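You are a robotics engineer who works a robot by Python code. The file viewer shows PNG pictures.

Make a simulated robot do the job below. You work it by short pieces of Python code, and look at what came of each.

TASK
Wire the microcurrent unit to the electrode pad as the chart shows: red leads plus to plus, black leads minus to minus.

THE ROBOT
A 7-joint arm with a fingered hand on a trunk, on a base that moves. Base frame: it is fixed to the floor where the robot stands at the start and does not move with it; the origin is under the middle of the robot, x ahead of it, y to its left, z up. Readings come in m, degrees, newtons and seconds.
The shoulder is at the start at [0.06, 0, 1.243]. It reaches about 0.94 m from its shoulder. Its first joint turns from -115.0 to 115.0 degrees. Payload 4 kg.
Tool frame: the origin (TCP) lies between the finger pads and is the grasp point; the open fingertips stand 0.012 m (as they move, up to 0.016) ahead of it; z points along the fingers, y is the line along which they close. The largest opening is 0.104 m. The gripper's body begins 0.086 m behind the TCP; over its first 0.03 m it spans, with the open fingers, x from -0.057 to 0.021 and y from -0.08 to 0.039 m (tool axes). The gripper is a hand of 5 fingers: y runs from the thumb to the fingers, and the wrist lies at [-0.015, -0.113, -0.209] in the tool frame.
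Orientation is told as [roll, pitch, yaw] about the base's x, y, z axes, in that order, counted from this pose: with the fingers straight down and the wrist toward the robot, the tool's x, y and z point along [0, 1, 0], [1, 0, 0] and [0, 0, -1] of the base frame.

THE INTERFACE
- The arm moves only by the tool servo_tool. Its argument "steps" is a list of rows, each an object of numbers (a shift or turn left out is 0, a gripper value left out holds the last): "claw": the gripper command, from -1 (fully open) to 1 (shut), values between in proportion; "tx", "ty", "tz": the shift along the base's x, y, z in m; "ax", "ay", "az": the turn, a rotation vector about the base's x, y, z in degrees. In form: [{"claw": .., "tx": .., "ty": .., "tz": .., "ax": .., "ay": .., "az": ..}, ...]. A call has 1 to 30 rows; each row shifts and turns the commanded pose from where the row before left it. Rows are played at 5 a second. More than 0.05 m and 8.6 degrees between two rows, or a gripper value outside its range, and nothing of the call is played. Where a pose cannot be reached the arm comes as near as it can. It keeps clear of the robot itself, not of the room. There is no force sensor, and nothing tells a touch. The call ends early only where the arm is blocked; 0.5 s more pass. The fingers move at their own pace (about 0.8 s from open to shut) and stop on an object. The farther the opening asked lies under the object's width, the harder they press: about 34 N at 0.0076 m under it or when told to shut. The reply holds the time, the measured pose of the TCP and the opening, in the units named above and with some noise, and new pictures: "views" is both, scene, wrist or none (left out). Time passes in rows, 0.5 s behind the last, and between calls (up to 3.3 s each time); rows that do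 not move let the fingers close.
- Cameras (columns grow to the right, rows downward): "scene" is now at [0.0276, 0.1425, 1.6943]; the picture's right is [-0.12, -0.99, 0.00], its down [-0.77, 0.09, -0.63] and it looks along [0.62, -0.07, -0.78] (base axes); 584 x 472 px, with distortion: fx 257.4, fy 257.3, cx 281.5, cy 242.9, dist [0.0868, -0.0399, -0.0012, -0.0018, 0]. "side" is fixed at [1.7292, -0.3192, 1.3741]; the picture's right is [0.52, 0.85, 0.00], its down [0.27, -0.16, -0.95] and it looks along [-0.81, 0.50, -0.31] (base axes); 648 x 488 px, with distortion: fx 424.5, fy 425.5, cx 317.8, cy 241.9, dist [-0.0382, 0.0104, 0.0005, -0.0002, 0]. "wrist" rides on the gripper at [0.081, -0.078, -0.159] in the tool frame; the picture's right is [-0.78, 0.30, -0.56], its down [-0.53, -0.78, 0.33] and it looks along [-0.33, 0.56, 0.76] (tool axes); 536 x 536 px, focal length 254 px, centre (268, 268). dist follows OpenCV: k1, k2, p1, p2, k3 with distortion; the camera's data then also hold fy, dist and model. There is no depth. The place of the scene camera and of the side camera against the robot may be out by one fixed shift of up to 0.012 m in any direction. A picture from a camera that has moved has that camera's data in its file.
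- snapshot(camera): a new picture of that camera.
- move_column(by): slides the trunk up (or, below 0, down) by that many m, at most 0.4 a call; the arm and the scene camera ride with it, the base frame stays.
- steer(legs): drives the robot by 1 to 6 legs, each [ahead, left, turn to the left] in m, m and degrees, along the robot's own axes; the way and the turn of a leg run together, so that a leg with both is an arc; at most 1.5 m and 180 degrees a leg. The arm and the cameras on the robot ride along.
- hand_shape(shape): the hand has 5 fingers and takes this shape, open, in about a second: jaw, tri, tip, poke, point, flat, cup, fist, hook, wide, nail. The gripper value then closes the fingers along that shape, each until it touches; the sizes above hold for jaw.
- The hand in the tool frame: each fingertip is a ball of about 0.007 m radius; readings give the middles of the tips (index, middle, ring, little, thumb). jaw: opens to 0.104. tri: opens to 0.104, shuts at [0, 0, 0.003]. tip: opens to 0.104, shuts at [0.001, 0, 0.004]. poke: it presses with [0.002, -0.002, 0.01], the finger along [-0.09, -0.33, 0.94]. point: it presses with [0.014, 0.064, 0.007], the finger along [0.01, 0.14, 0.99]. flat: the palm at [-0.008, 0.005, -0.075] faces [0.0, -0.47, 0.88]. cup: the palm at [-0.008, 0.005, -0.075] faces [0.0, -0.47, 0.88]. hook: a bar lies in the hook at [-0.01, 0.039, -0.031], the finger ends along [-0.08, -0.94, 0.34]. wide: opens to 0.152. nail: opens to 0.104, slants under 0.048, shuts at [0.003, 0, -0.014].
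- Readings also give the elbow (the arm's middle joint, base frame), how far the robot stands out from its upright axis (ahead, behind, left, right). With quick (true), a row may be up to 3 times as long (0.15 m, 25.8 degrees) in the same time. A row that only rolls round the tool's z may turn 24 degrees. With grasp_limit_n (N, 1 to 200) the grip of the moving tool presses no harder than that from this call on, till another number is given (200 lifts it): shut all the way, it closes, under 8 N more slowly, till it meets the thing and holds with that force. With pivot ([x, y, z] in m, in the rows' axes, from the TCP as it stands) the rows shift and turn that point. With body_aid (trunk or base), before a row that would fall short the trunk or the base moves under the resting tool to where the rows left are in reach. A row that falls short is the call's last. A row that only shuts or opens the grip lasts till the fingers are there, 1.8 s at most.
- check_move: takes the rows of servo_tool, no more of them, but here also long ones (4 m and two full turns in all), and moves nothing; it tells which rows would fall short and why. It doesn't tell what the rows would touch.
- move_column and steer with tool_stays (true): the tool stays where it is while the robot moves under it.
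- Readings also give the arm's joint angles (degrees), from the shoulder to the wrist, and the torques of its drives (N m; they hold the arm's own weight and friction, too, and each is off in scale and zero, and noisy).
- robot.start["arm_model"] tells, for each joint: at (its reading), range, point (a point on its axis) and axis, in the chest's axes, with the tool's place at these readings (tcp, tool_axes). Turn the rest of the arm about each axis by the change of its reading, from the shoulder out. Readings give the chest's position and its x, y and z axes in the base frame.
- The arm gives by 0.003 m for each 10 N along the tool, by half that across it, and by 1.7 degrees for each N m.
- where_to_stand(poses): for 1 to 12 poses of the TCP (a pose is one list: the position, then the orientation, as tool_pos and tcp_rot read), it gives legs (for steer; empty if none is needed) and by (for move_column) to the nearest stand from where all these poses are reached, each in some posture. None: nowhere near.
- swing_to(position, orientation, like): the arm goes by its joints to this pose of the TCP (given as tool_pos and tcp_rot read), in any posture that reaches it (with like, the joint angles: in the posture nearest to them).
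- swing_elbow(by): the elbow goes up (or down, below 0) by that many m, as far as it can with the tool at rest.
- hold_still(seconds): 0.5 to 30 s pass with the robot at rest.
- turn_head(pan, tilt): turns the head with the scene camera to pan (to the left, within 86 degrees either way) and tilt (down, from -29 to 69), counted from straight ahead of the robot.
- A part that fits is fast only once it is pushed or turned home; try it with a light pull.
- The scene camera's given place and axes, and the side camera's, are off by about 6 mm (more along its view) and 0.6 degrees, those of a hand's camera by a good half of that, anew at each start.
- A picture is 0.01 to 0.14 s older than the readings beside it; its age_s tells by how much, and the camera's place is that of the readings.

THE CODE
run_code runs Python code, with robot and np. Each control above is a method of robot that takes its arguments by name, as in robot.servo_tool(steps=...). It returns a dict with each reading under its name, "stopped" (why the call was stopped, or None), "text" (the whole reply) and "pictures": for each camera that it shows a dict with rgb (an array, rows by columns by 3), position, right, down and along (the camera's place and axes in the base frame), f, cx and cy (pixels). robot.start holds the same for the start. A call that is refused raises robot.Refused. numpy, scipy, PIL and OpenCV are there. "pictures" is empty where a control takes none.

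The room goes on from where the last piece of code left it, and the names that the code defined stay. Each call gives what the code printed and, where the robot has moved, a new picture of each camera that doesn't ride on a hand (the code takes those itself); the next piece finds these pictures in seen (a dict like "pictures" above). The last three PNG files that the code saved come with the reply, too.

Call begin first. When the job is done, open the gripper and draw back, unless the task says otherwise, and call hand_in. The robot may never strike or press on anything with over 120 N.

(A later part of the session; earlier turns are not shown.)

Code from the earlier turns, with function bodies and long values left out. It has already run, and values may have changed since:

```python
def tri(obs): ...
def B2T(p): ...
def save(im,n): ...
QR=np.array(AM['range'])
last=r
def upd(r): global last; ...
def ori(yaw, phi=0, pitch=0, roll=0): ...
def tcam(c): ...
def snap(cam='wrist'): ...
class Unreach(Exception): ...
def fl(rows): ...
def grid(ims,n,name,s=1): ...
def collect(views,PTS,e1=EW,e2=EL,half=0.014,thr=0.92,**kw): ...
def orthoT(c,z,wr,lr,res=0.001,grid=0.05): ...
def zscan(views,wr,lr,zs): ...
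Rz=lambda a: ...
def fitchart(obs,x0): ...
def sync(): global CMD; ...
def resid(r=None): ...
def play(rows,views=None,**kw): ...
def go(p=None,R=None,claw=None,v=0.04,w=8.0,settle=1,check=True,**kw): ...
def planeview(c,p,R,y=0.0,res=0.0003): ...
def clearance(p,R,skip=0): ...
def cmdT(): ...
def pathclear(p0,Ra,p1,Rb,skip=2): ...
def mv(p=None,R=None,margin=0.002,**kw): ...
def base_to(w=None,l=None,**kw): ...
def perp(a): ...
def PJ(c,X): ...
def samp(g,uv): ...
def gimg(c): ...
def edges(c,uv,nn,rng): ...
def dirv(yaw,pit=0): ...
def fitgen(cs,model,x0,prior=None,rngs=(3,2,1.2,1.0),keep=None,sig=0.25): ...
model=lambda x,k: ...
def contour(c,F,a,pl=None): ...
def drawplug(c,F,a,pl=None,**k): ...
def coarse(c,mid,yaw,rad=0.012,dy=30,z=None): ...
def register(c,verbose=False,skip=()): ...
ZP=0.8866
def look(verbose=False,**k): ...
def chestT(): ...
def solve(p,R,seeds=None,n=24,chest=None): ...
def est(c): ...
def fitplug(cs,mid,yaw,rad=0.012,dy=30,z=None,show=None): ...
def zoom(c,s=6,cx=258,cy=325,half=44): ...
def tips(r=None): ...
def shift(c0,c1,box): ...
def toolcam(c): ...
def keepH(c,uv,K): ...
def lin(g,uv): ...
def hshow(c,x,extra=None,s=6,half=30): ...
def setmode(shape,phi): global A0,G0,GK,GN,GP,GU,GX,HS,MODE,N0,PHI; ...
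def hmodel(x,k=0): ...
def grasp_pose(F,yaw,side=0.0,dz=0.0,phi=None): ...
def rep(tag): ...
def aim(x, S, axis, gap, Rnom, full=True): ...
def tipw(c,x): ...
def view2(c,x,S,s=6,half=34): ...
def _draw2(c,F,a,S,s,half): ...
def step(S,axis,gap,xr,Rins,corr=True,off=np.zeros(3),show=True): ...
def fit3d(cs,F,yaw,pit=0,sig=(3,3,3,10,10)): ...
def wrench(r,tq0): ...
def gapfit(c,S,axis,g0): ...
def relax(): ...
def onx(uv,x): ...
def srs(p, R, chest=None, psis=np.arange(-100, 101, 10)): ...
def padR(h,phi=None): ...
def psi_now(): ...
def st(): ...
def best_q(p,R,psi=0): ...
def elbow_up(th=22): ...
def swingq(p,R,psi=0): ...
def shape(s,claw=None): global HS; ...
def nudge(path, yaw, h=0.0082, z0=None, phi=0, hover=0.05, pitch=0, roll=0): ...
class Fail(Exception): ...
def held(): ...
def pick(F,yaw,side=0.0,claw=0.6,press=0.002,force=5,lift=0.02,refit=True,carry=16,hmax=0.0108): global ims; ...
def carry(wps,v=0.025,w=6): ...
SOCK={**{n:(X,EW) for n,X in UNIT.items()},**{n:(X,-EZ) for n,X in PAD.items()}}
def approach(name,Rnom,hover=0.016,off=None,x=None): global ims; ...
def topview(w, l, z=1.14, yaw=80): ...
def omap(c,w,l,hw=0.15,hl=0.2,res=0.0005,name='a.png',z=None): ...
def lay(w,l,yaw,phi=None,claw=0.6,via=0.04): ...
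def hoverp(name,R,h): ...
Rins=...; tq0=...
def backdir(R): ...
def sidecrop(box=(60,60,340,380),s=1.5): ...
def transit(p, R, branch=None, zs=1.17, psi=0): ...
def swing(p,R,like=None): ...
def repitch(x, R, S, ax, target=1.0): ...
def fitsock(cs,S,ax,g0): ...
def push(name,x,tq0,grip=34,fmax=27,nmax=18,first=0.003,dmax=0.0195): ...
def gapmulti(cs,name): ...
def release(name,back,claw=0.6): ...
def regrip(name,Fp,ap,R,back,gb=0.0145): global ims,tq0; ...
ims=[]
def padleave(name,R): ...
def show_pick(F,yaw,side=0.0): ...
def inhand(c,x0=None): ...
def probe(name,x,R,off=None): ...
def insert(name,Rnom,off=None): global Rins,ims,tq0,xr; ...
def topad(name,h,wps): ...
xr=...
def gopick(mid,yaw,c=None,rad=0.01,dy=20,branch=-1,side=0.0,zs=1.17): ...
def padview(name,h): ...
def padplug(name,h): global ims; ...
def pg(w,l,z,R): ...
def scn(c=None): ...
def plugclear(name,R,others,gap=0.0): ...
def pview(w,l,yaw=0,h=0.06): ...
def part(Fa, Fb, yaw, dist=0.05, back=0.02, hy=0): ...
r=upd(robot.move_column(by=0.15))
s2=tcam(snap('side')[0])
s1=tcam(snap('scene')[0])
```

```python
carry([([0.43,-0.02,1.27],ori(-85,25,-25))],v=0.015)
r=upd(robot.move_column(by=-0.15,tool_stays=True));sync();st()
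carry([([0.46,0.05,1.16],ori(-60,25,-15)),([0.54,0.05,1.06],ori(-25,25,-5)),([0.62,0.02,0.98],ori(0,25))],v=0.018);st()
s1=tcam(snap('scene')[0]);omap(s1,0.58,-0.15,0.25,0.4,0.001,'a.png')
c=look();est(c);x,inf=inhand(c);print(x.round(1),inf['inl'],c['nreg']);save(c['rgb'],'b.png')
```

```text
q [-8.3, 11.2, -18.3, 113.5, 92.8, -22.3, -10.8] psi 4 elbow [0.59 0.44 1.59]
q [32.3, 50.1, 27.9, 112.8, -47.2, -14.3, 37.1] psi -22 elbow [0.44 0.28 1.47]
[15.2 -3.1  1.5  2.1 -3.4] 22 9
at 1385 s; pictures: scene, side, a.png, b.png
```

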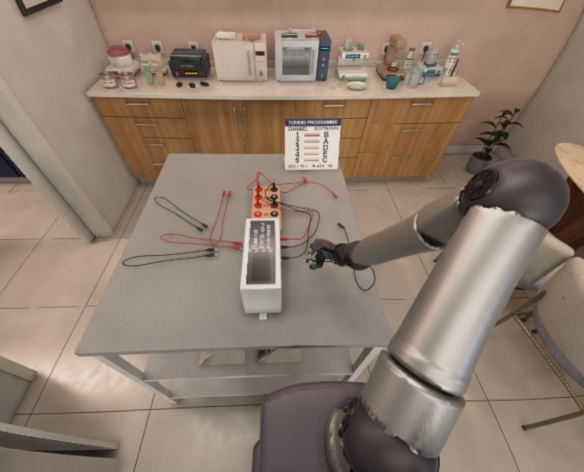

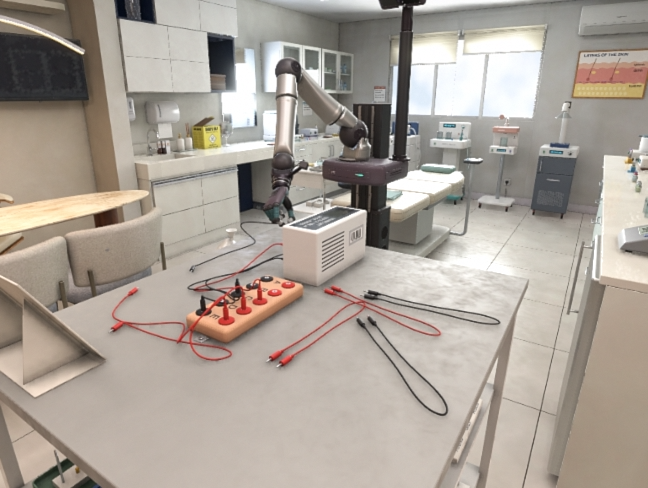

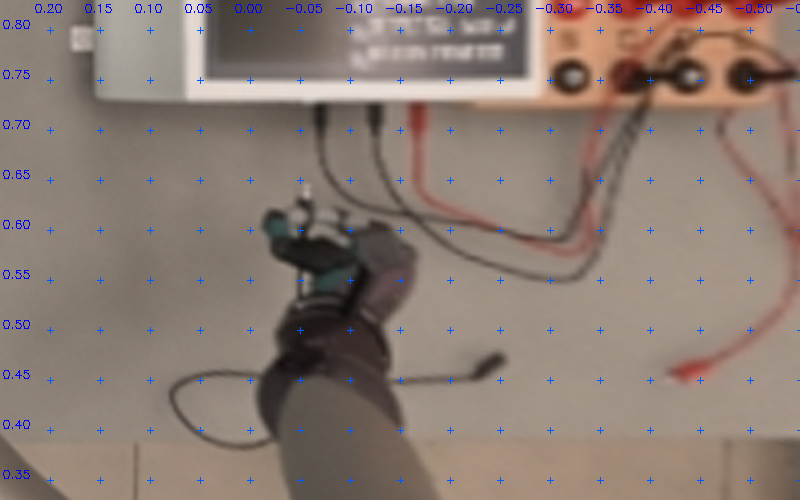

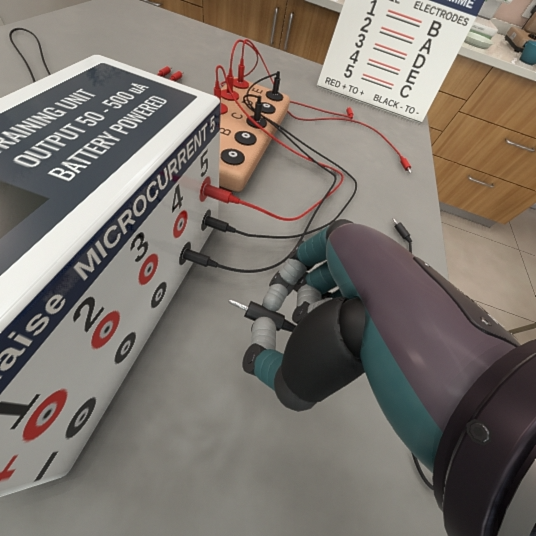

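```python
def unitplug(name,roll=0):
    S,ax=SOCK[name];R=ori(0,25,0,roll)
    carry([(np.array([0.655,S[1],S[2]+0.005])-R@G0,R)],v=0.015)
    try:
        ck=insert(name,R);release(name,np.array([-0.02,0,0.045]))
        c=look();est(c);g,m=gapmulti([c],name)
    finally: grid(ims,4,'a.png')
    return ck,g
print(unitplug('3-'));st()
```

```text
3- x [15.2 -3.1  1.6  2.3 -3.5] aim err [-2.3  0.1  0. ] -> tip [3.3 0.9 0.7] dx [-0.4 -0.2 -0.3  0.   1.5] 23 F [ 1.7 -0.9 -0.9] reg 0
push 7.4/5(1.3) 9.1/7(0.4) 9.3/10(0.4) 11.2/12(0.9) 12.4/14(0.5) 13.1/16(0.5) 13.7/18(0.7) 14.8/20(1.0) 15.0/23(0.9) 15.5/25(0.8) 16.9/26(0.5) 18.0/28(0.5) F [28. -9. -9.]
3- gap 2.3 tilt 2.9 10.5 [(np.float64(2.3), 38), (np.float64(5.3), 38), (np.float64(-54.7), 3)]
(False, np.float64(2.3394219717962765))
q [11.4, 50.7, 17.0, 109.7, -29.4, -17.2, 29.9] psi -13 elbow [0.53 0.24 1.46]
at 1405 s; pictures: scene, side, a.png
```

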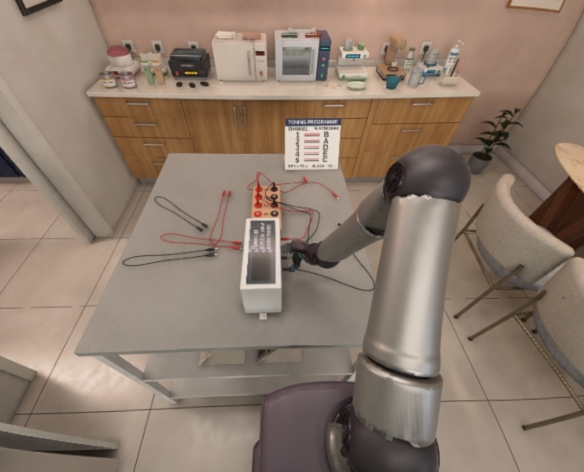

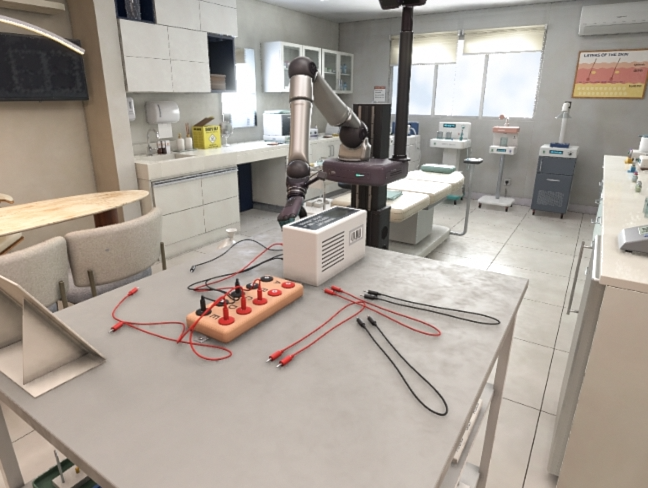

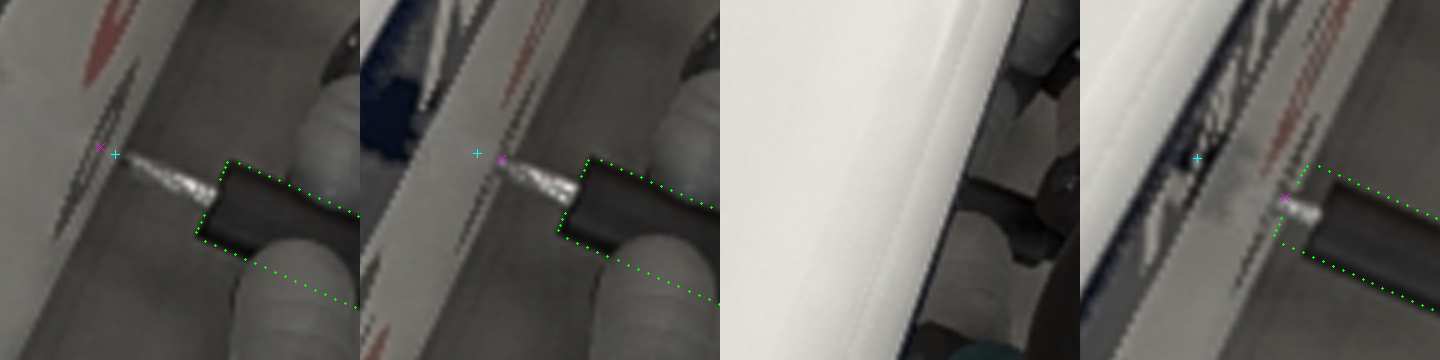

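```python
def unitview(name,roll=0):
    S,ax=SOCK[name];R=ori(0,25,0,roll);mv(S+[-0.05,0,0.04]-R@G0,R,v=0.012);c=look();est(c);g,(Fp,ap)=gapmulti([c],name);ims.append(_draw2(c,Fp,ap,S,6,30));return g,Fp,ap
def unitagain(name,g,roll=0,phi=25):
    global ims
    S,ax=SOCK[name];setmode('nail',phi)
    try:
        xr=regrip(name,S-g*1e-3*ax,ax,ori(0,phi,0,roll),np.array([-0.012,0,0.035]),gb=0.016);ck=push(name,xr,globals()['tq0'],first=0.001,dmax=0.0185,fmax=24)
        release(name,np.array([-0.02,0,0.045]));g,Fp,ap=unitview(name,roll)
    finally: setmode('nail',25);grid(ims,5,'a.png',0.9)
    return ck,g
ims=[];g,Fp,ap=unitview('3-');save(ims[0],'b.png')
print(unitagain('3-',5.3))
```

```text
3- gap 6.2 tilt -0.2 1.3 [(np.float64(1.0), 33), (np.float64(6.2), 44), (np.float64(-11.7), 13)]
[15.1 -0.8  0.5  0.7  0.3] 25 [  5.4   9.3 -13.4] [  3.2 -11.3 -15.8]
push 9.8/3(0.7) 11.5/5(1.3) 11.7/7(0.2) 16.1/6(0.5)* 16.6/7(0.4) F [7. 1. 0.]
3- gap 0.4 tilt -0.1 -0.6 [(np.float64(0.4), 36), (np.float64(-61.8), 6), (np.float64(-2115.7), 0)]
(True, np.float64(0.350550640086328))
at 1421 s; pictures: scene, side, b.png, a.png
```

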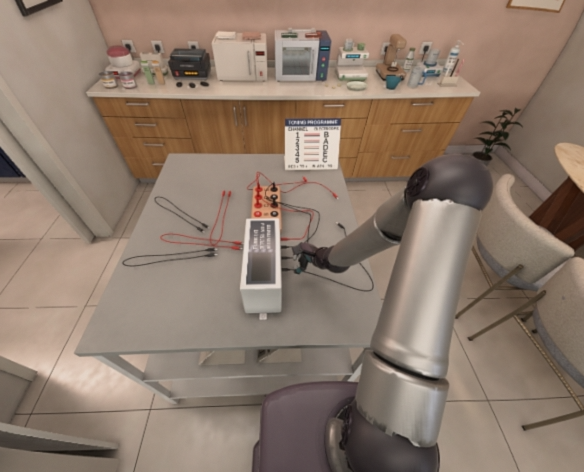

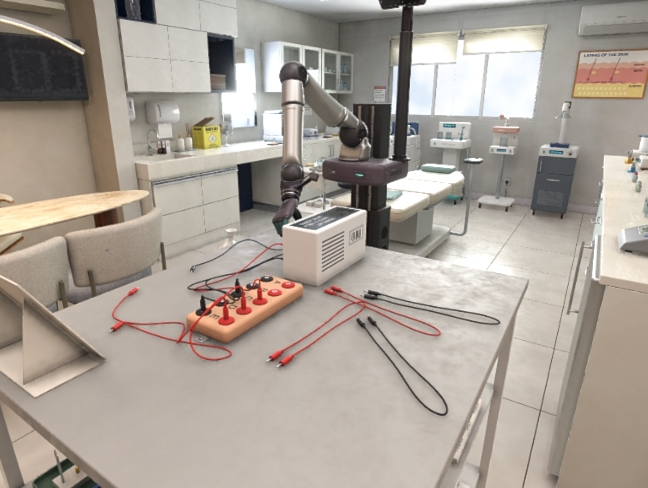

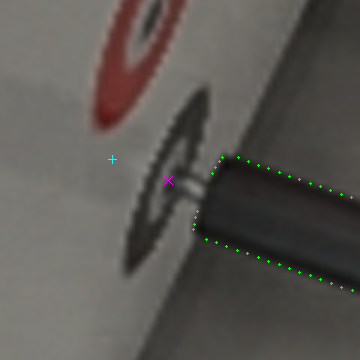

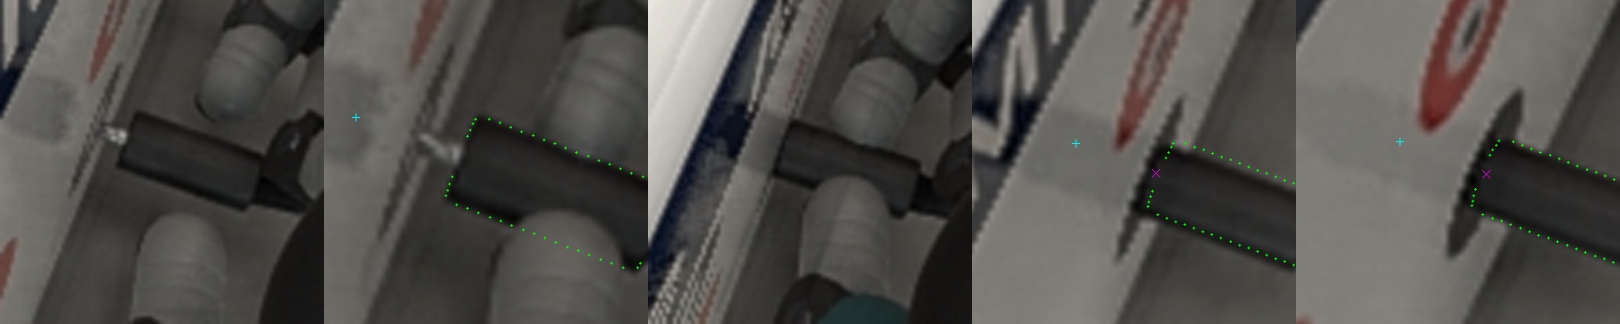

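```python
def unitplug(name,roll=0):
    global ims,xr,Rins,tq0
    S,ax=SOCK[name];R=ori(0,25,0,roll);keep=[]
    carry([(np.array([0.655,S[1],S[2]+0.005])-R@G0,R)],v=0.015)
    try:
        ims=[];xr,Rins=approach(name,R)
        d,f,tq0,x2=probe(name,xr,Rins)
        if not(d>0.0024 and f<8):
            p,R_=cmdT();go(p-0.012*ax,R_,v=0.004,check=False);raise Fail('missed')
        ck=push(name,xr,tq0,fmax=16,dmax=0.0175);release(name,np.array([-0.02,0,0.045]));ims=ims[:2];g,Fp,ap=unitview(name,roll);keep=ims
    finally: grid(ims,5,'a.png',0.9)
    if g>1.6 or not ck:
        if g>10: raise Fail('far out')
        ck,g=unitagain(name,g if g>3 or ck else 5.0,roll);grid(keep+[ims[2],ims[-1]],5,'a.png',0.9)
    return ck,g
p,R=cmdT();mv(p+[-0.03,0,0.2],R)
base_to(w=0.95,l=0.565)
shape('point')
c=pview(1.0,-0.085,0);st()
Fa,ya,_=fitplug([c],np.array([0.985,-0.09,ZP]),-175,0.008,12)
Fb,yb,_=fitplug([c],np.array([0.988,-0.117,ZP]),-175,0.008,12)
omap(c,1.03,-0.1,0.12,0.12,0.0003,'a.png')
```

```text
base [0.9437 0.5658 1.2439] -66.2
q [18.5, 55.1, 29.9, 105.6, -130.2, 24.1, 116.5] psi -25 elbow [0.85 0.24 1.45]
plug [ 0.9707 -0.0915  0.8866] yaw -169.9 score 0.53 32 25 med 0.21
plug [ 0.9804 -0.1177  0.8866] yaw -173.0 score 0.76 28 27 med 0.06
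at 1431 s; pictures: scene, side, a.png
```

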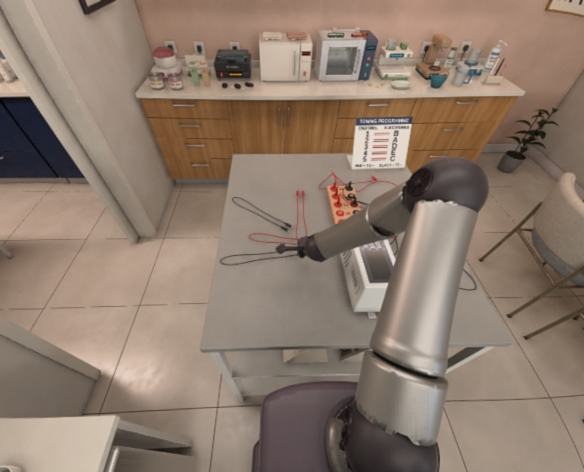

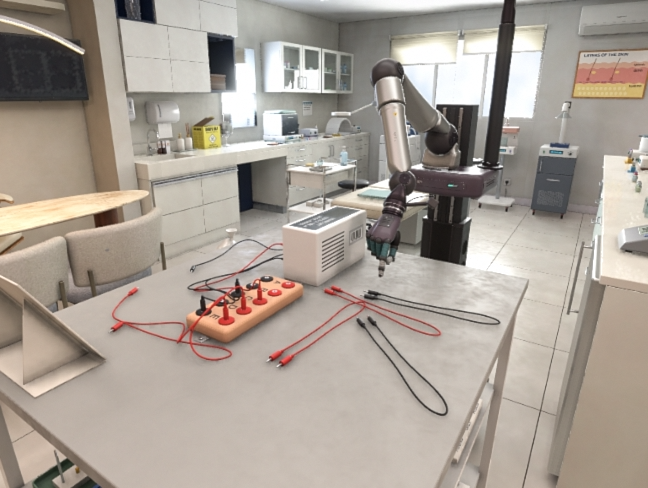

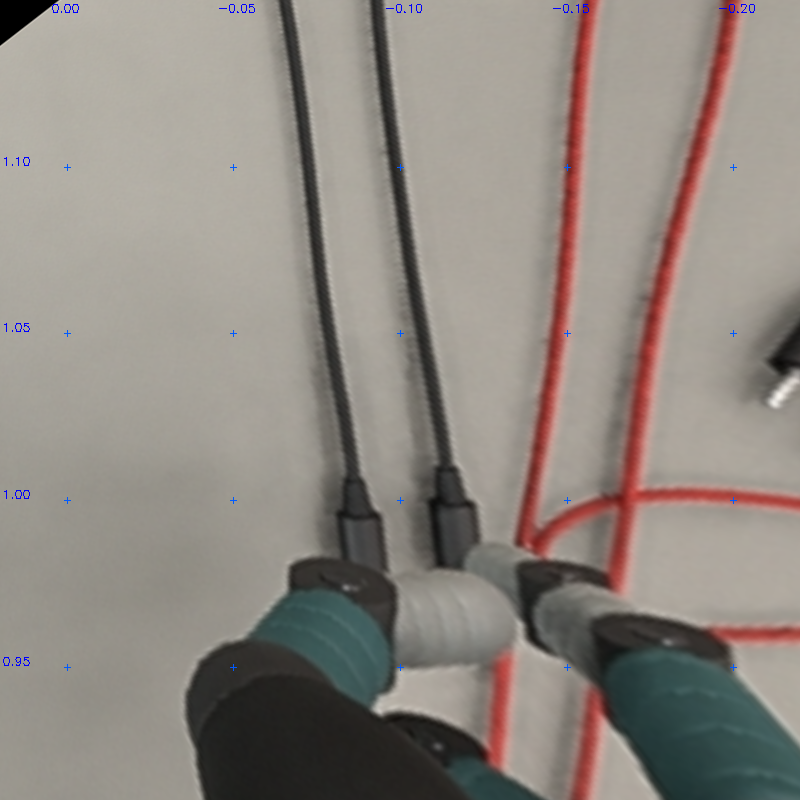

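```python
c0,c1=nudge([(1.018,-0.093),(1.018,-0.04),(1.025,0.02)],0,h=0.0066)
p,R=cmdT();mv(p+[-0.05,0,0.03],R);c=look();est(c)
save(np.hstack([orthoT(k,ZP,(0.92,1.15),(-0.15,0.1),0.0006,0.05) for k in(c0,c1,c)]),'a.png')
```

```text
at 1440 s; pictures: scene, side, a.png
```

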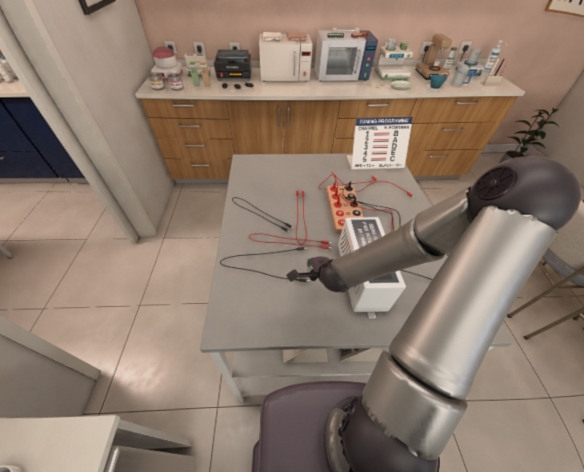

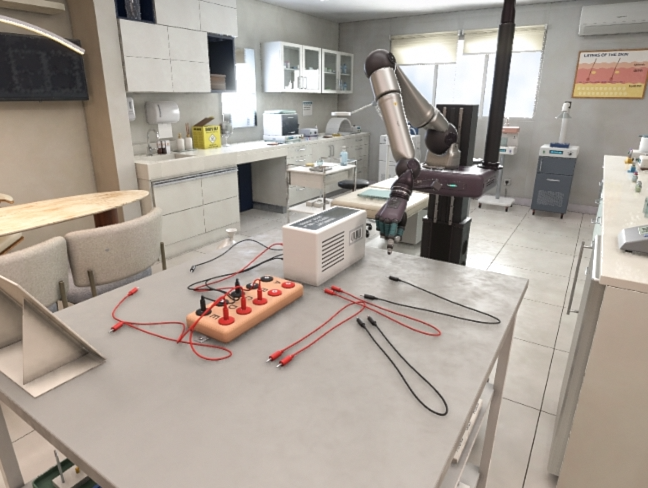

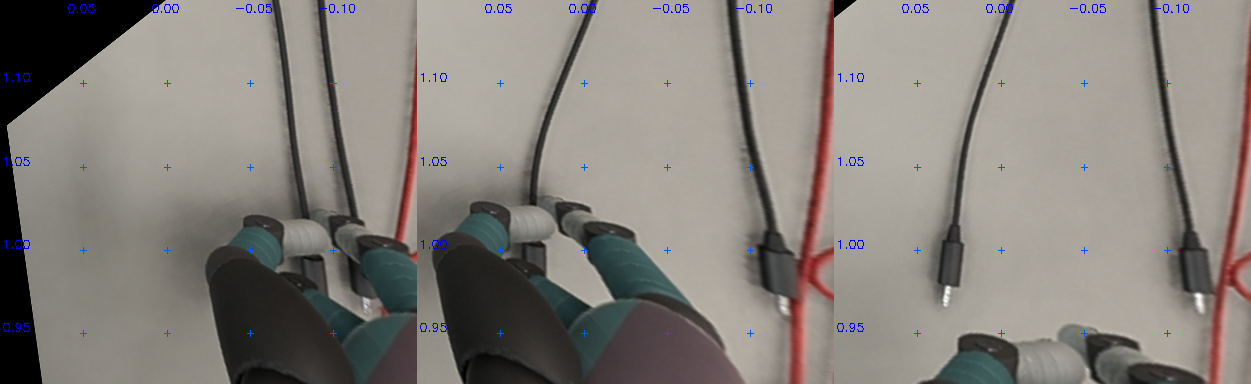

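```python
F,yaw,_=fitplug([c],np.array([0.992,0.03,ZP]),176,0.008,12)
setmode('nail',25);p,R=grasp_pose(F,yaw);print(QR,[(o[0],o[1].round(),round(o[3])) for o in srs(p,R,psis=[-20,0,20])])
p,R=cmdT();mv(p+[0.03,0,0.08],R)
x=gopick(F-0.0127*dirv(yaw),yaw);st()
```

```text
plug [0.9797 0.0317 0.8866] yaw 173.6 score 0.75 43 41 med 0.09
[[-112.  112.]
 [ -18.  155.]
 [-147.  147.]
 [   2.  152.]
 [-164.  164.]
 [-115.  115.]
 [-172.  172.]] [(-20, array([  -6.,   85.,   19.,   46.,  -25.,   95., -142.]), 20), (-20, array([ -6.,  85.,  19.,  46., 155., -95.,  38.]), 9), (0, array([ -14.,   84.,    0.,   46.,   -7.,   93., -150.]), 22), (20, array([ -22.,   85.,  -19.,   46.,   11.,   93., -158.]), 14)]
Traceback (most recent call last):
  File "code134", line 4, in <module>
    x=gopick(F-0.0127*dirv(yaw),yaw);st()
  File "code94", line 8, in gopick
    c=transit(p-0.03*dirv(yaw)+[0,0,0.08],R,branch=branch,zs=zs)
  File "code72", line 20, in transit
    swing(t2,R,min(s2,key=lambda o:np.abs(o[1]-qg).sum())[1]);mv(top,R,settle=0)
               ~~~^^^^^^^^^^^^^^^^^^^^^^^^^^^^^^^^^^^^^^^
ValueError: min() iterable argument is empty
at 1447 s; pictures: scene, side
```

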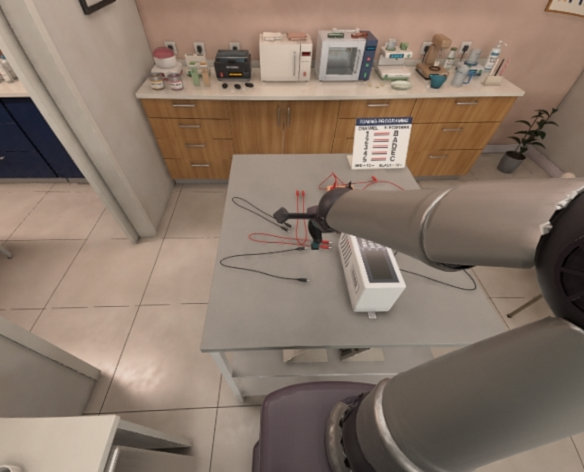

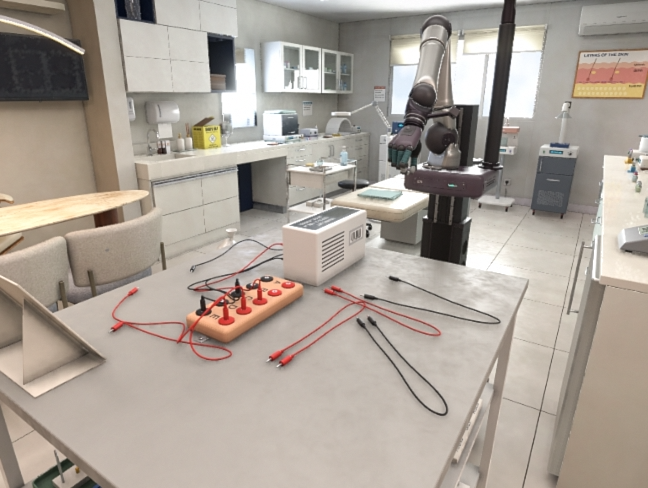

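```python
base_to(w=1.08,l=0.565)
p,R=grasp_pose(F,yaw)
for dz in(0,0.08,0.18): print([(o[0],o[1].round().tolist(),round(o[3])) for o in srs(p+[0.03*(dz>0),0,dz],R,psis=[-30,-20,0]) if o[1][5]<0])
R1=ori(-140,25);swing(np.array([1.03,0.05,1.14]),R1,best_q(np.array([1.03,0.05,1.14]),R1,-20));st()
```

```text
base [1.0797 0.5668 1.2442] -66.2
[(-30, [11.0, 85.0, 29.0, 52.0, 138.0, -94.0, 33.0], 21), (-20, [7.0, 83.0, 19.0, 52.0, 147.0, -92.0, 29.0], 17)]
[(-30, [10.0, 75.0, 31.0, 58.0, 141.0, -99.0, 35.0], 16), (-20, [6.0, 73.0, 21.0, 58.0, 150.0, -96.0, 31.0], 14)]
[(-30, [12.0, 64.0, 34.0, 61.0, 144.0, -107.0, 35.0], 8), (-20, [7.0, 62.0, 23.0, 61.0, 151.0, -104.0, 30.0], 11)]
q [8.4, 39.6, 31.7, 90.0, 129.8, -92.8, 4.8] psi -20 elbow [1.04 0.29 1.51]
at 1453 s; pictures: scene, side
```

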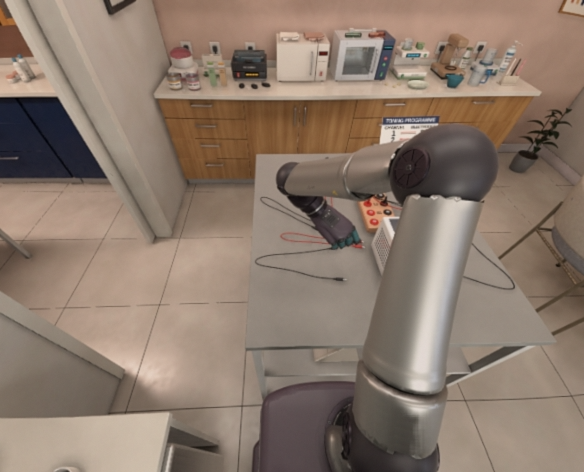

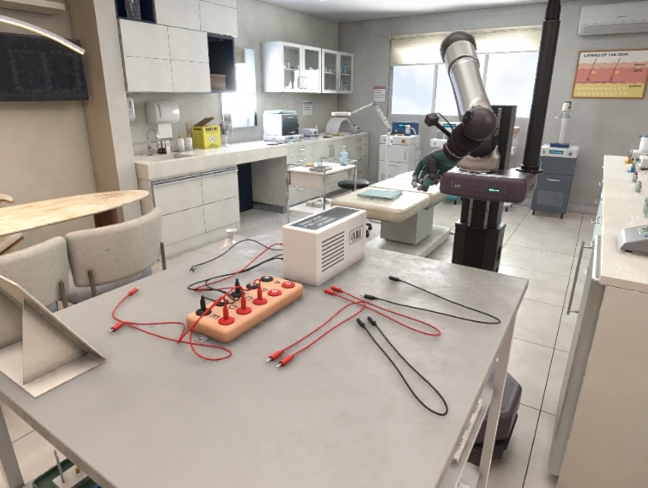

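```python
def lowpick(F,yaw,rad=0.006):
    p,R=grasp_pose(F,yaw);mv(p-0.03*dirv(yaw)+[0,0,0.08],R,settle=2);c=look();est(c);st()
    F,yaw,inf=fitplug([c],F-0.0127*dirv(yaw),yaw,rad,12)
    if inf['inl']<28: grid([c],1,'a.png');raise Fail('poor plug fit')
    return show_pick(F,yaw)
x=lowpick(F,yaw);st()
```

```text
q [7.0, 73.4, 24.1, 57.7, 146.7, -97.6, 32.8] psi -23 elbow [1.03 0.17 1.34]
plug [0.9791 0.0309 0.8866] yaw 173.3 score 0.82 44 39 med 0.20
refit [-0.7  0.6] 0.3 31; tips 8.3 mm up; inhand [15.4 -2.1  0.9 -2.8 -2.4] 23 [  3.6   9.1 -14.4] [  2.7 -13.5 -14.6]
q [9.1, 80.4, 22.9, 54.8, 143.5, -92.8, 31.2] psi -23 elbow [1.01 0.17 1.3 ]
at 1462 s; pictures: scene, side, a.png
```

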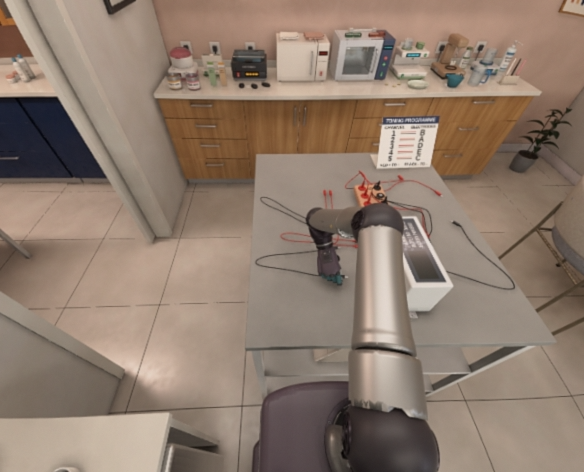

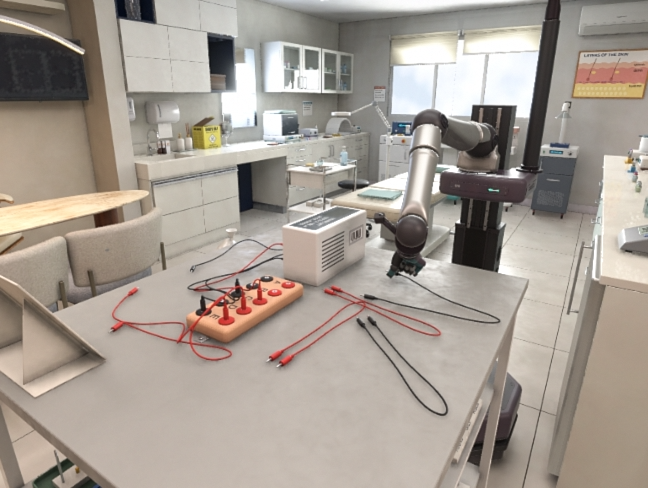

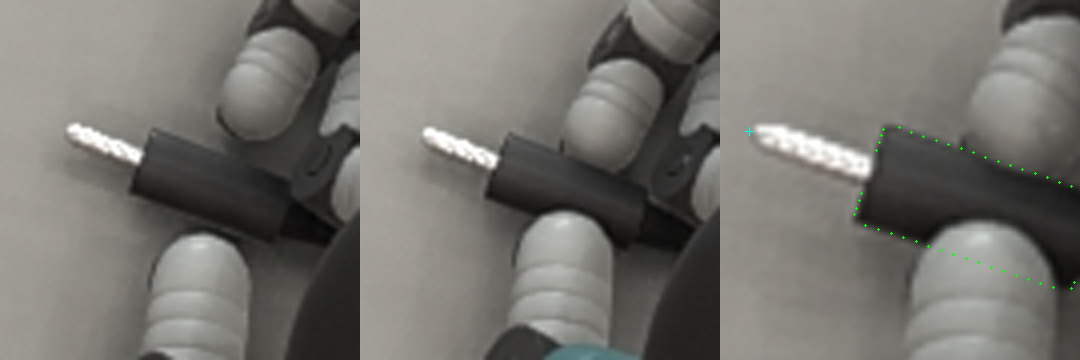

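```python
carry([([1.0,0.04,0.98],ori(-170,25,0)),([1.02,0.04,1.07],ori(-140,25,-10)),([1.05,0.0,1.25],ori(-100,25,-25)),([1.05,-0.02,1.42],ori(-90,25,-35))],v=0.025);st()
def overunit(w,l):
    r=upd(robot.move_column(by=min(0.15,last['trunk travel left (down, up)'][1]-0.01)));sync()
    p=cmdT()[0];carry([([p[0],-0.03,1.73],ori(-90,25,-40))],v=0.02)
    wb=B2T(last['chest position'])[0]
    if wb>0.93: carry([([wb-0.28,-0.05,1.73],ori(-90,25,-40))],v=0.02);base_to(w=0.82,l=0.567,tool_stays=True)
    carry([([0.58,-0.05,1.73],ori(-90,25,-40))],v=0.02);base_to(w=0.58,l=0.567,tool_stays=True)
    carry([([w,l,1.58],ori(-90,25,-35))],v=0.015);st();upd(robot.hold_still(seconds=2))
    s1=tcam(snap('scene')[0]);s2=tcam(snap('side')[0]);return s1,s2
s1,s2=overunit(0.50,-0.19)
```

```text
q [11.4, 1.2, 27.8, 102.9, 108.5, -53.6, -18.9] psi -1 elbow [1.08 0.5  1.59]
base [0.8258 0.5671 1.3915] -66.2
base [0.5793 0.5662 1.3908] -66.1
q [6.8, 28.0, 19.0, 68.3, 107.1, -51.8, -31.8] psi -10 elbow [0.55 0.35 1.71]
at 1501 s; pictures: scene, side
```

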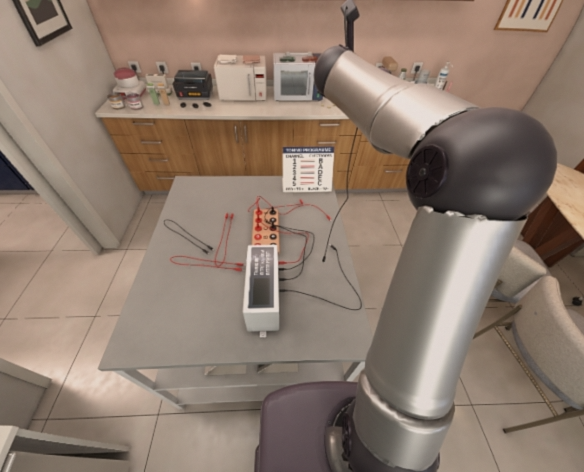

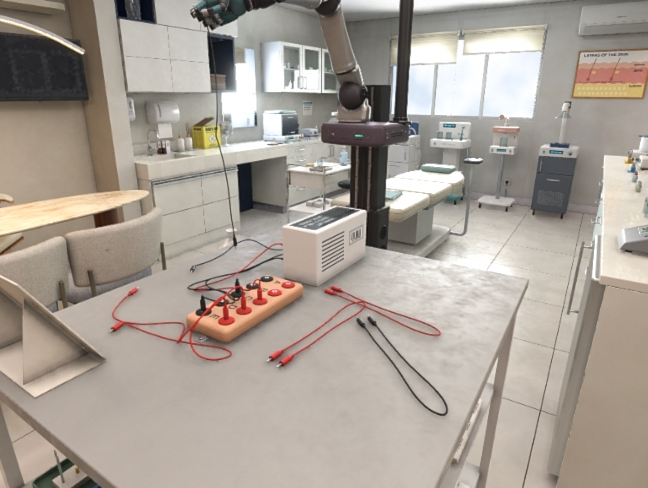

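```python
X,e=tri([(s1,(324,259)),(s2,(235,243))]);print(X,e)
def setdown(X,w,l,dirw=-0.1):
    p=cmdT()[0];o=np.array([w,l])-X[:2];p=p+[o[0],o[1],0];R=ori(-90,25,-35)
    d=np.array([dirw,1.0])
    carry([([p[0],p[1],1.55],R)],v=0.008);upd(robot.hold_still(seconds=1.5))
    carry([([*(p[:2]+0.015*d),1.53],R),([*(p[:2]+0.08*d),1.48],R),([*(p[:2]+0.19*d),1.38],ori(-90,25,-30))],v=0.012);st()
setdown(X,0.525,-0.15,-0.05)
s1=tcam(snap('scene')[0]);omap(s1,0.58,-0.1,0.25,0.4,0.001,'a.png');print(cmdT()[0])
```

```text
[ 0.5307 -0.1203  0.9567] [0.004285149540230466, 0.004285149540230639]
q [6.5, 17.2, 12.3, 116.3, 80.4, -42.8, 12.2] psi -4 elbow [0.56 0.41 1.73]
[ 0.4848 -0.0297  1.38  ]
at 1514 s; pictures: scene, side, a.png
```

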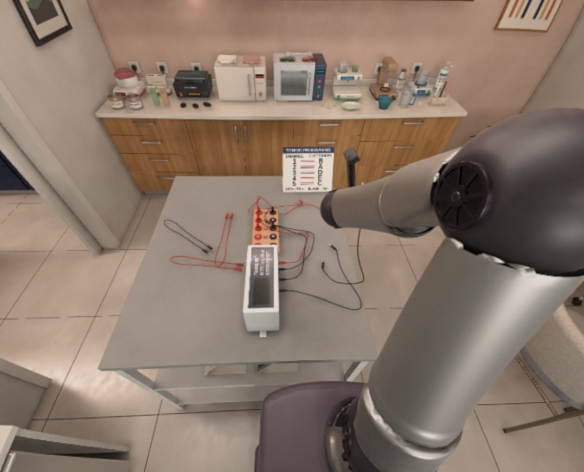

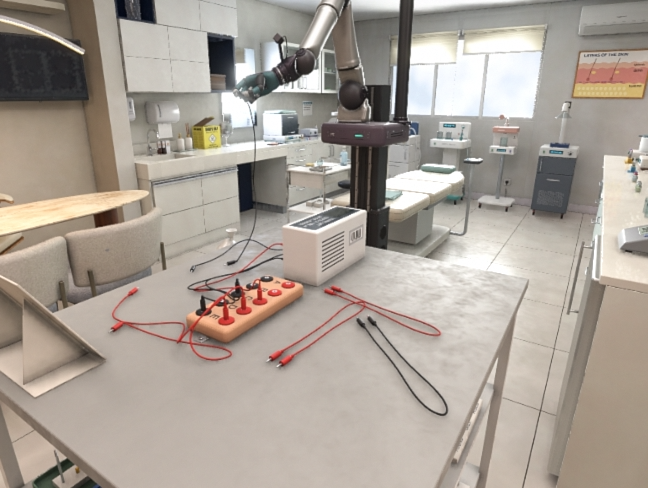

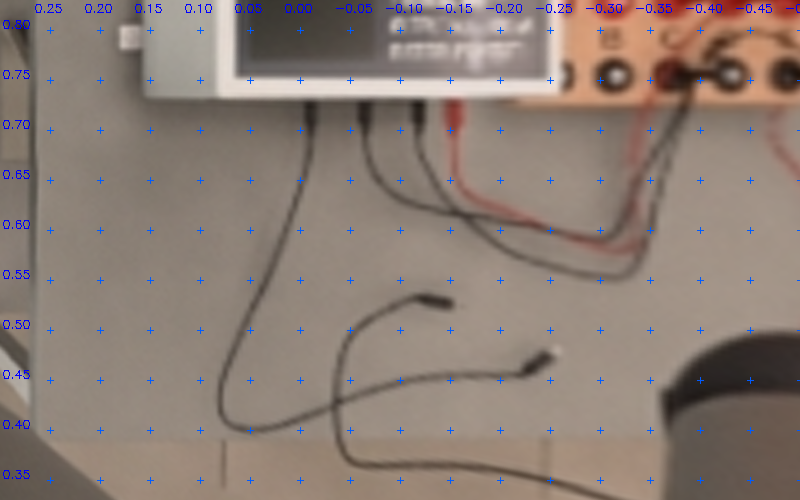

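```python
carry([([0.46,0.07,1.28],ori(-70,25,-25))],v=0.015)
r=upd(robot.move_column(by=-0.15,tool_stays=True));sync();st()
carry([([0.47,0.13,1.17],ori(-55,25,-15)),([0.54,0.13,1.06],ori(-25,25,-5)),([0.62,0.07,0.98],ori(0,25))],v=0.018);st()
c=look();est(c);x,inf=inhand(c);print(x.round(1),inf['inl'],c['nreg'])
print(unitplug('2-'));st()
```

```text
q [45.3, -9.0, 27.3, 130.0, 67.7, -1.9, 1.5] psi 5 elbow [0.62 0.54 1.59]
q [-24.6, 51.2, -38.1, 122.6, -54.7, -54.9, 77.0] psi 30 elbow [0.69 0.26 1.46]
[16.2 -2.9  1.2  0.1 -4.4] 22 7
2- x [16.1 -2.9  1.2 -0.1 -5.1] aim err [-2.   0.7 -0.7] -> tip [ 3.7  0.1 -0.1] dx [-0.3  0.1  0.1  0.8  2. ] 19 F [ 0.9 -0.3  0.8] reg 0
push 9.3/4(1.2) 9.0/8(0.4) 9.3/9(0.7) 10.5/11(0.6) 11.1/12(0.7) 10.9/14(1.2) 14.1/15(0.5) 14.3/17(0.2) F [17. -5. -3.]
2- gap 6.0 tilt 0.3 1.5 [(np.float64(1.0), 34), (np.float64(6.0), 44), (np.float64(-2.1), 33)]
[16.4 -0.9  1.2 -0.5 -6.2] 24 [  3.    9.2 -12.7] [  3.4 -11.9 -16.1]
push 9.4/6(1.0) 10.3/8(1.0) 13.6/7(0.1)* 15.6/8(0.3) F [ 8. -0.  1.]
2- gap 0.5 tilt -0.8 -1.3 [(np.float64(0.5), 44), (np.float64(-1298.3), 0), (np.float64(-3388.7), 0)]
(True, np.float64(0.5303115615389787))
q [-28.7, 55.2, -32.7, 120.1, -45.5, -51.2, 74.8] psi 28 elbow [0.71 0.25 1.44]
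at 1565 s; pictures: scene, side, a.png
```

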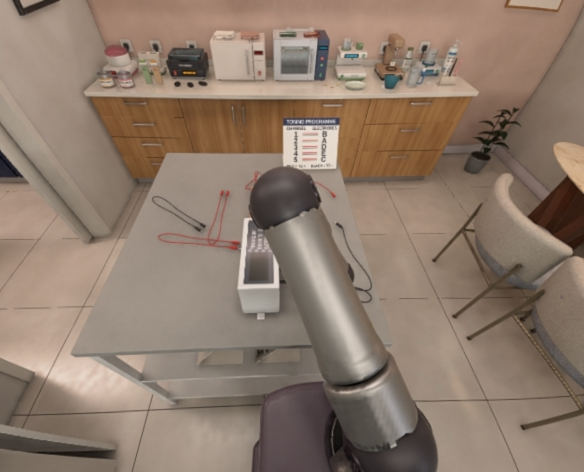

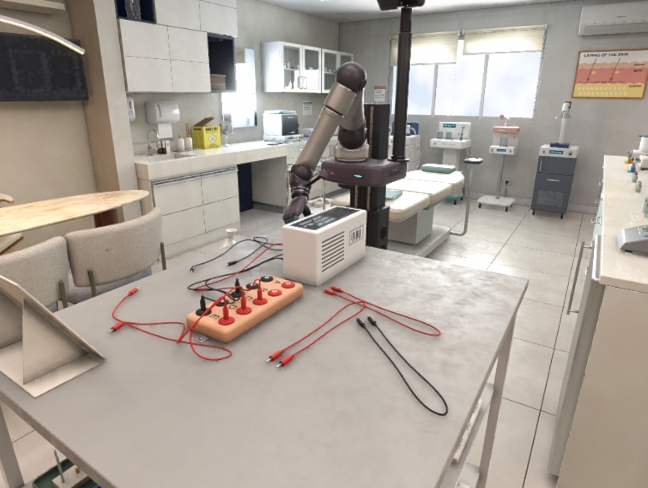

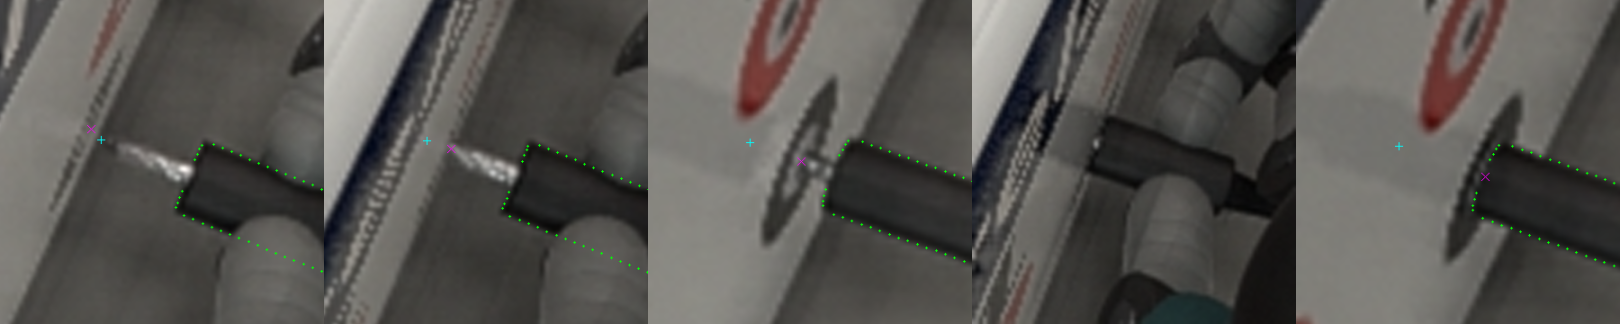

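```python
p,R=cmdT();mv(p+[-0.03,0,0.2],R);elbow_up()
base_to(w=0.95,l=0.565)
shape('point')
c=pview(0.93,-0.12,0,h=0.09);st()
omap(c,1.0,-0.15,0.16,0.16,0.0004,'a.png')
```

```text
base [0.9518 0.5638 1.2401] -66.4
q [17.7, 49.2, 16.4, 99.3, -131.7, 6.5, 117.8] psi -12 elbow [0.86 0.26 1.47]
at 1577 s; pictures: scene, side, a.png
```

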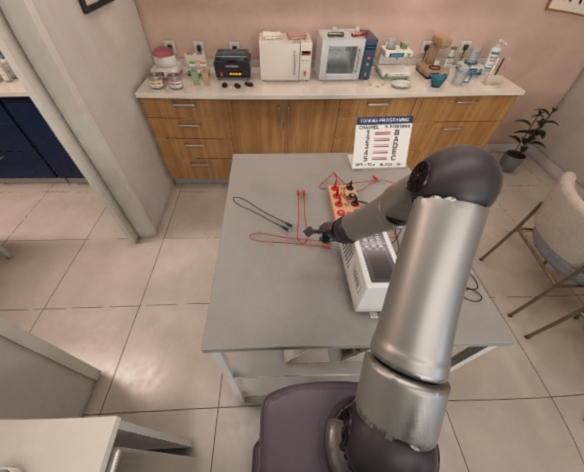

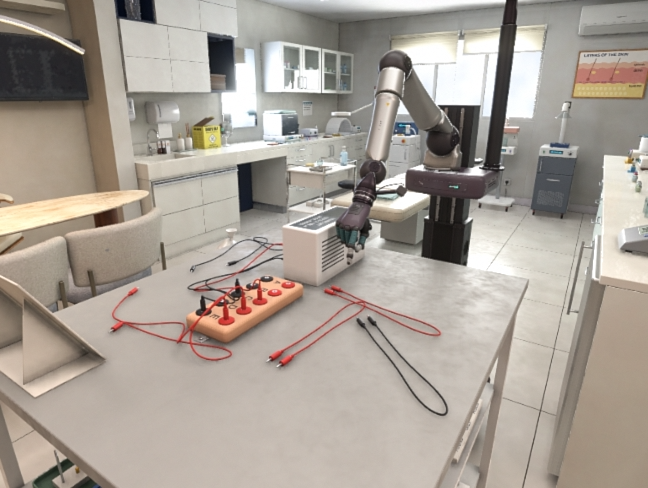

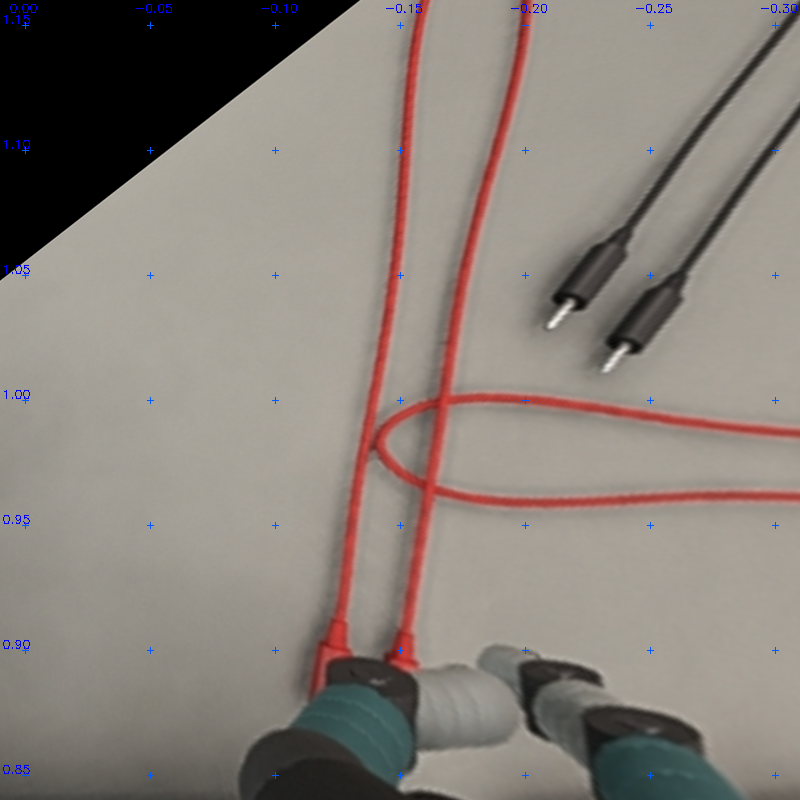

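```python
c0,c1=nudge([(0.937,-0.1335),(0.95,-0.06),(0.985,0.0),(1.02,0.06)],0,h=0.0062)
p,R=cmdT();mv(p+[-0.07,-0.01,0.04],R);c=look();est(c)
save(np.hstack([orthoT(k,ZP,(0.86,1.15),(-0.2,0.12),0.0007,0.05) for k in(c0,c1,c)]),'a.png')
```

```text
at 1590 s; pictures: scene, side, a.png
```

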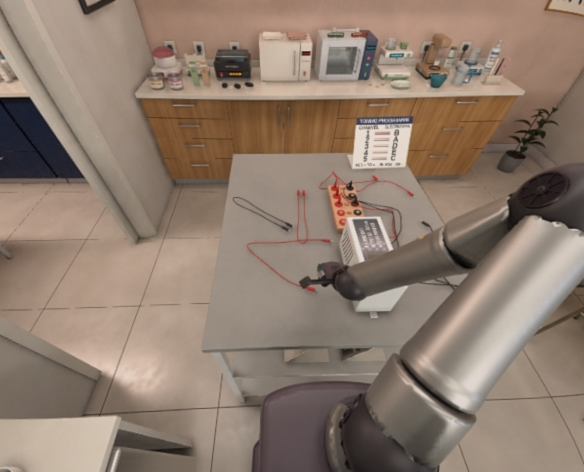

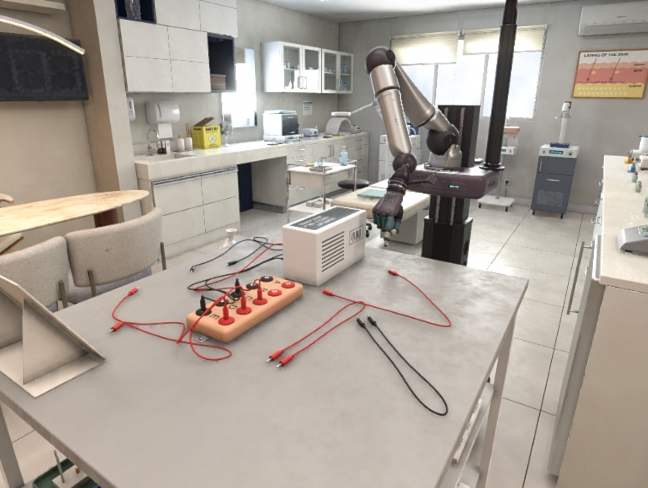

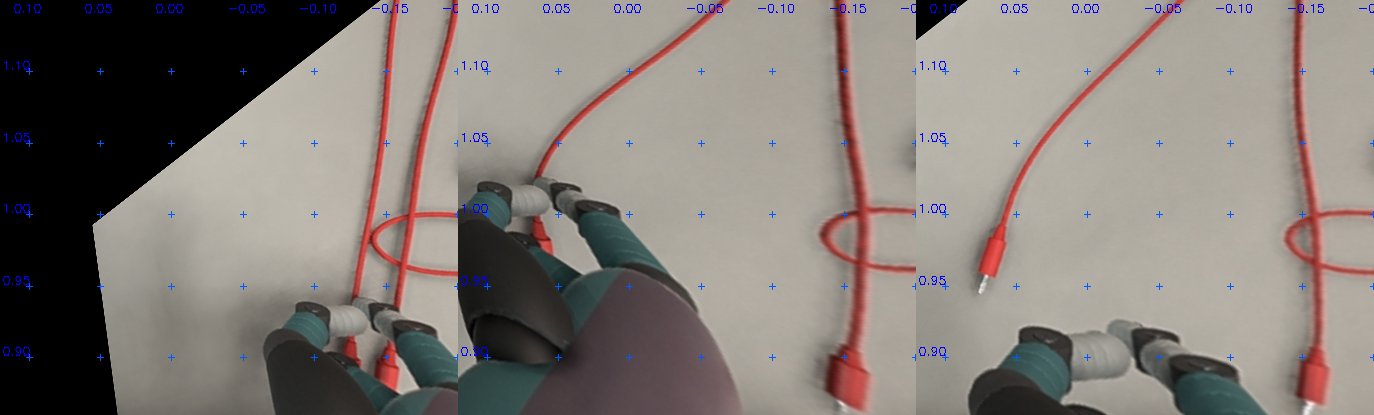

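```python
F,yaw,_=fitplug([c],np.array([0.97,0.066,ZP]),162,0.008,12)
p,R=cmdT();mv([p[0]+0.02,0.0,1.14],R)
base_to(w=1.12,l=0.566);shape('nail',0.6);setmode('nail',25)
p,R=grasp_pose(F,yaw)
for dz in(0,0.08): print([(o[0],o[1].round().tolist(),round(o[3])) for o in srs(p+[0.03*(dz>0),0,dz],R,psis=[-40,-30,-20,0]) if o[1][5]<0])
R1=ori(-145,25);pp=np.array([1.02,0.06,1.13]);swing(pp,R1,best_q(pp,R1,-30));st()
```

```text
plug [0.9585 0.0709 0.8866] yaw 162.0 score 0.79 42 41 med 0.09
base [1.1196 0.5676 1.2415] -66.4
[(-40, [25.0, 85.0, 38.0, 57.0, 131.0, -96.0, 40.0], 19), (-30, [21.0, 82.0, 29.0, 57.0, 140.0, -92.0, 37.0], 23), (-20, [16.0, 81.0, 19.0, 57.0, 149.0, -90.0, 33.0], 15)]
[(-40, [25.0, 75.0, 41.0, 64.0, 136.0, -100.0, 44.0], 15), (-30, [20.0, 72.0, 31.0, 64.0, 144.0, -96.0, 40.0], 19), (-20, [15.0, 70.0, 21.0, 64.0, 152.0, -94.0, 35.0], 12)]
q [22.9, 43.9, 44.6, 91.5, 122.5, -96.8, 9.2] psi -29 elbow [1.01 0.29 1.49]
at 1605 s; pictures: scene, side
```

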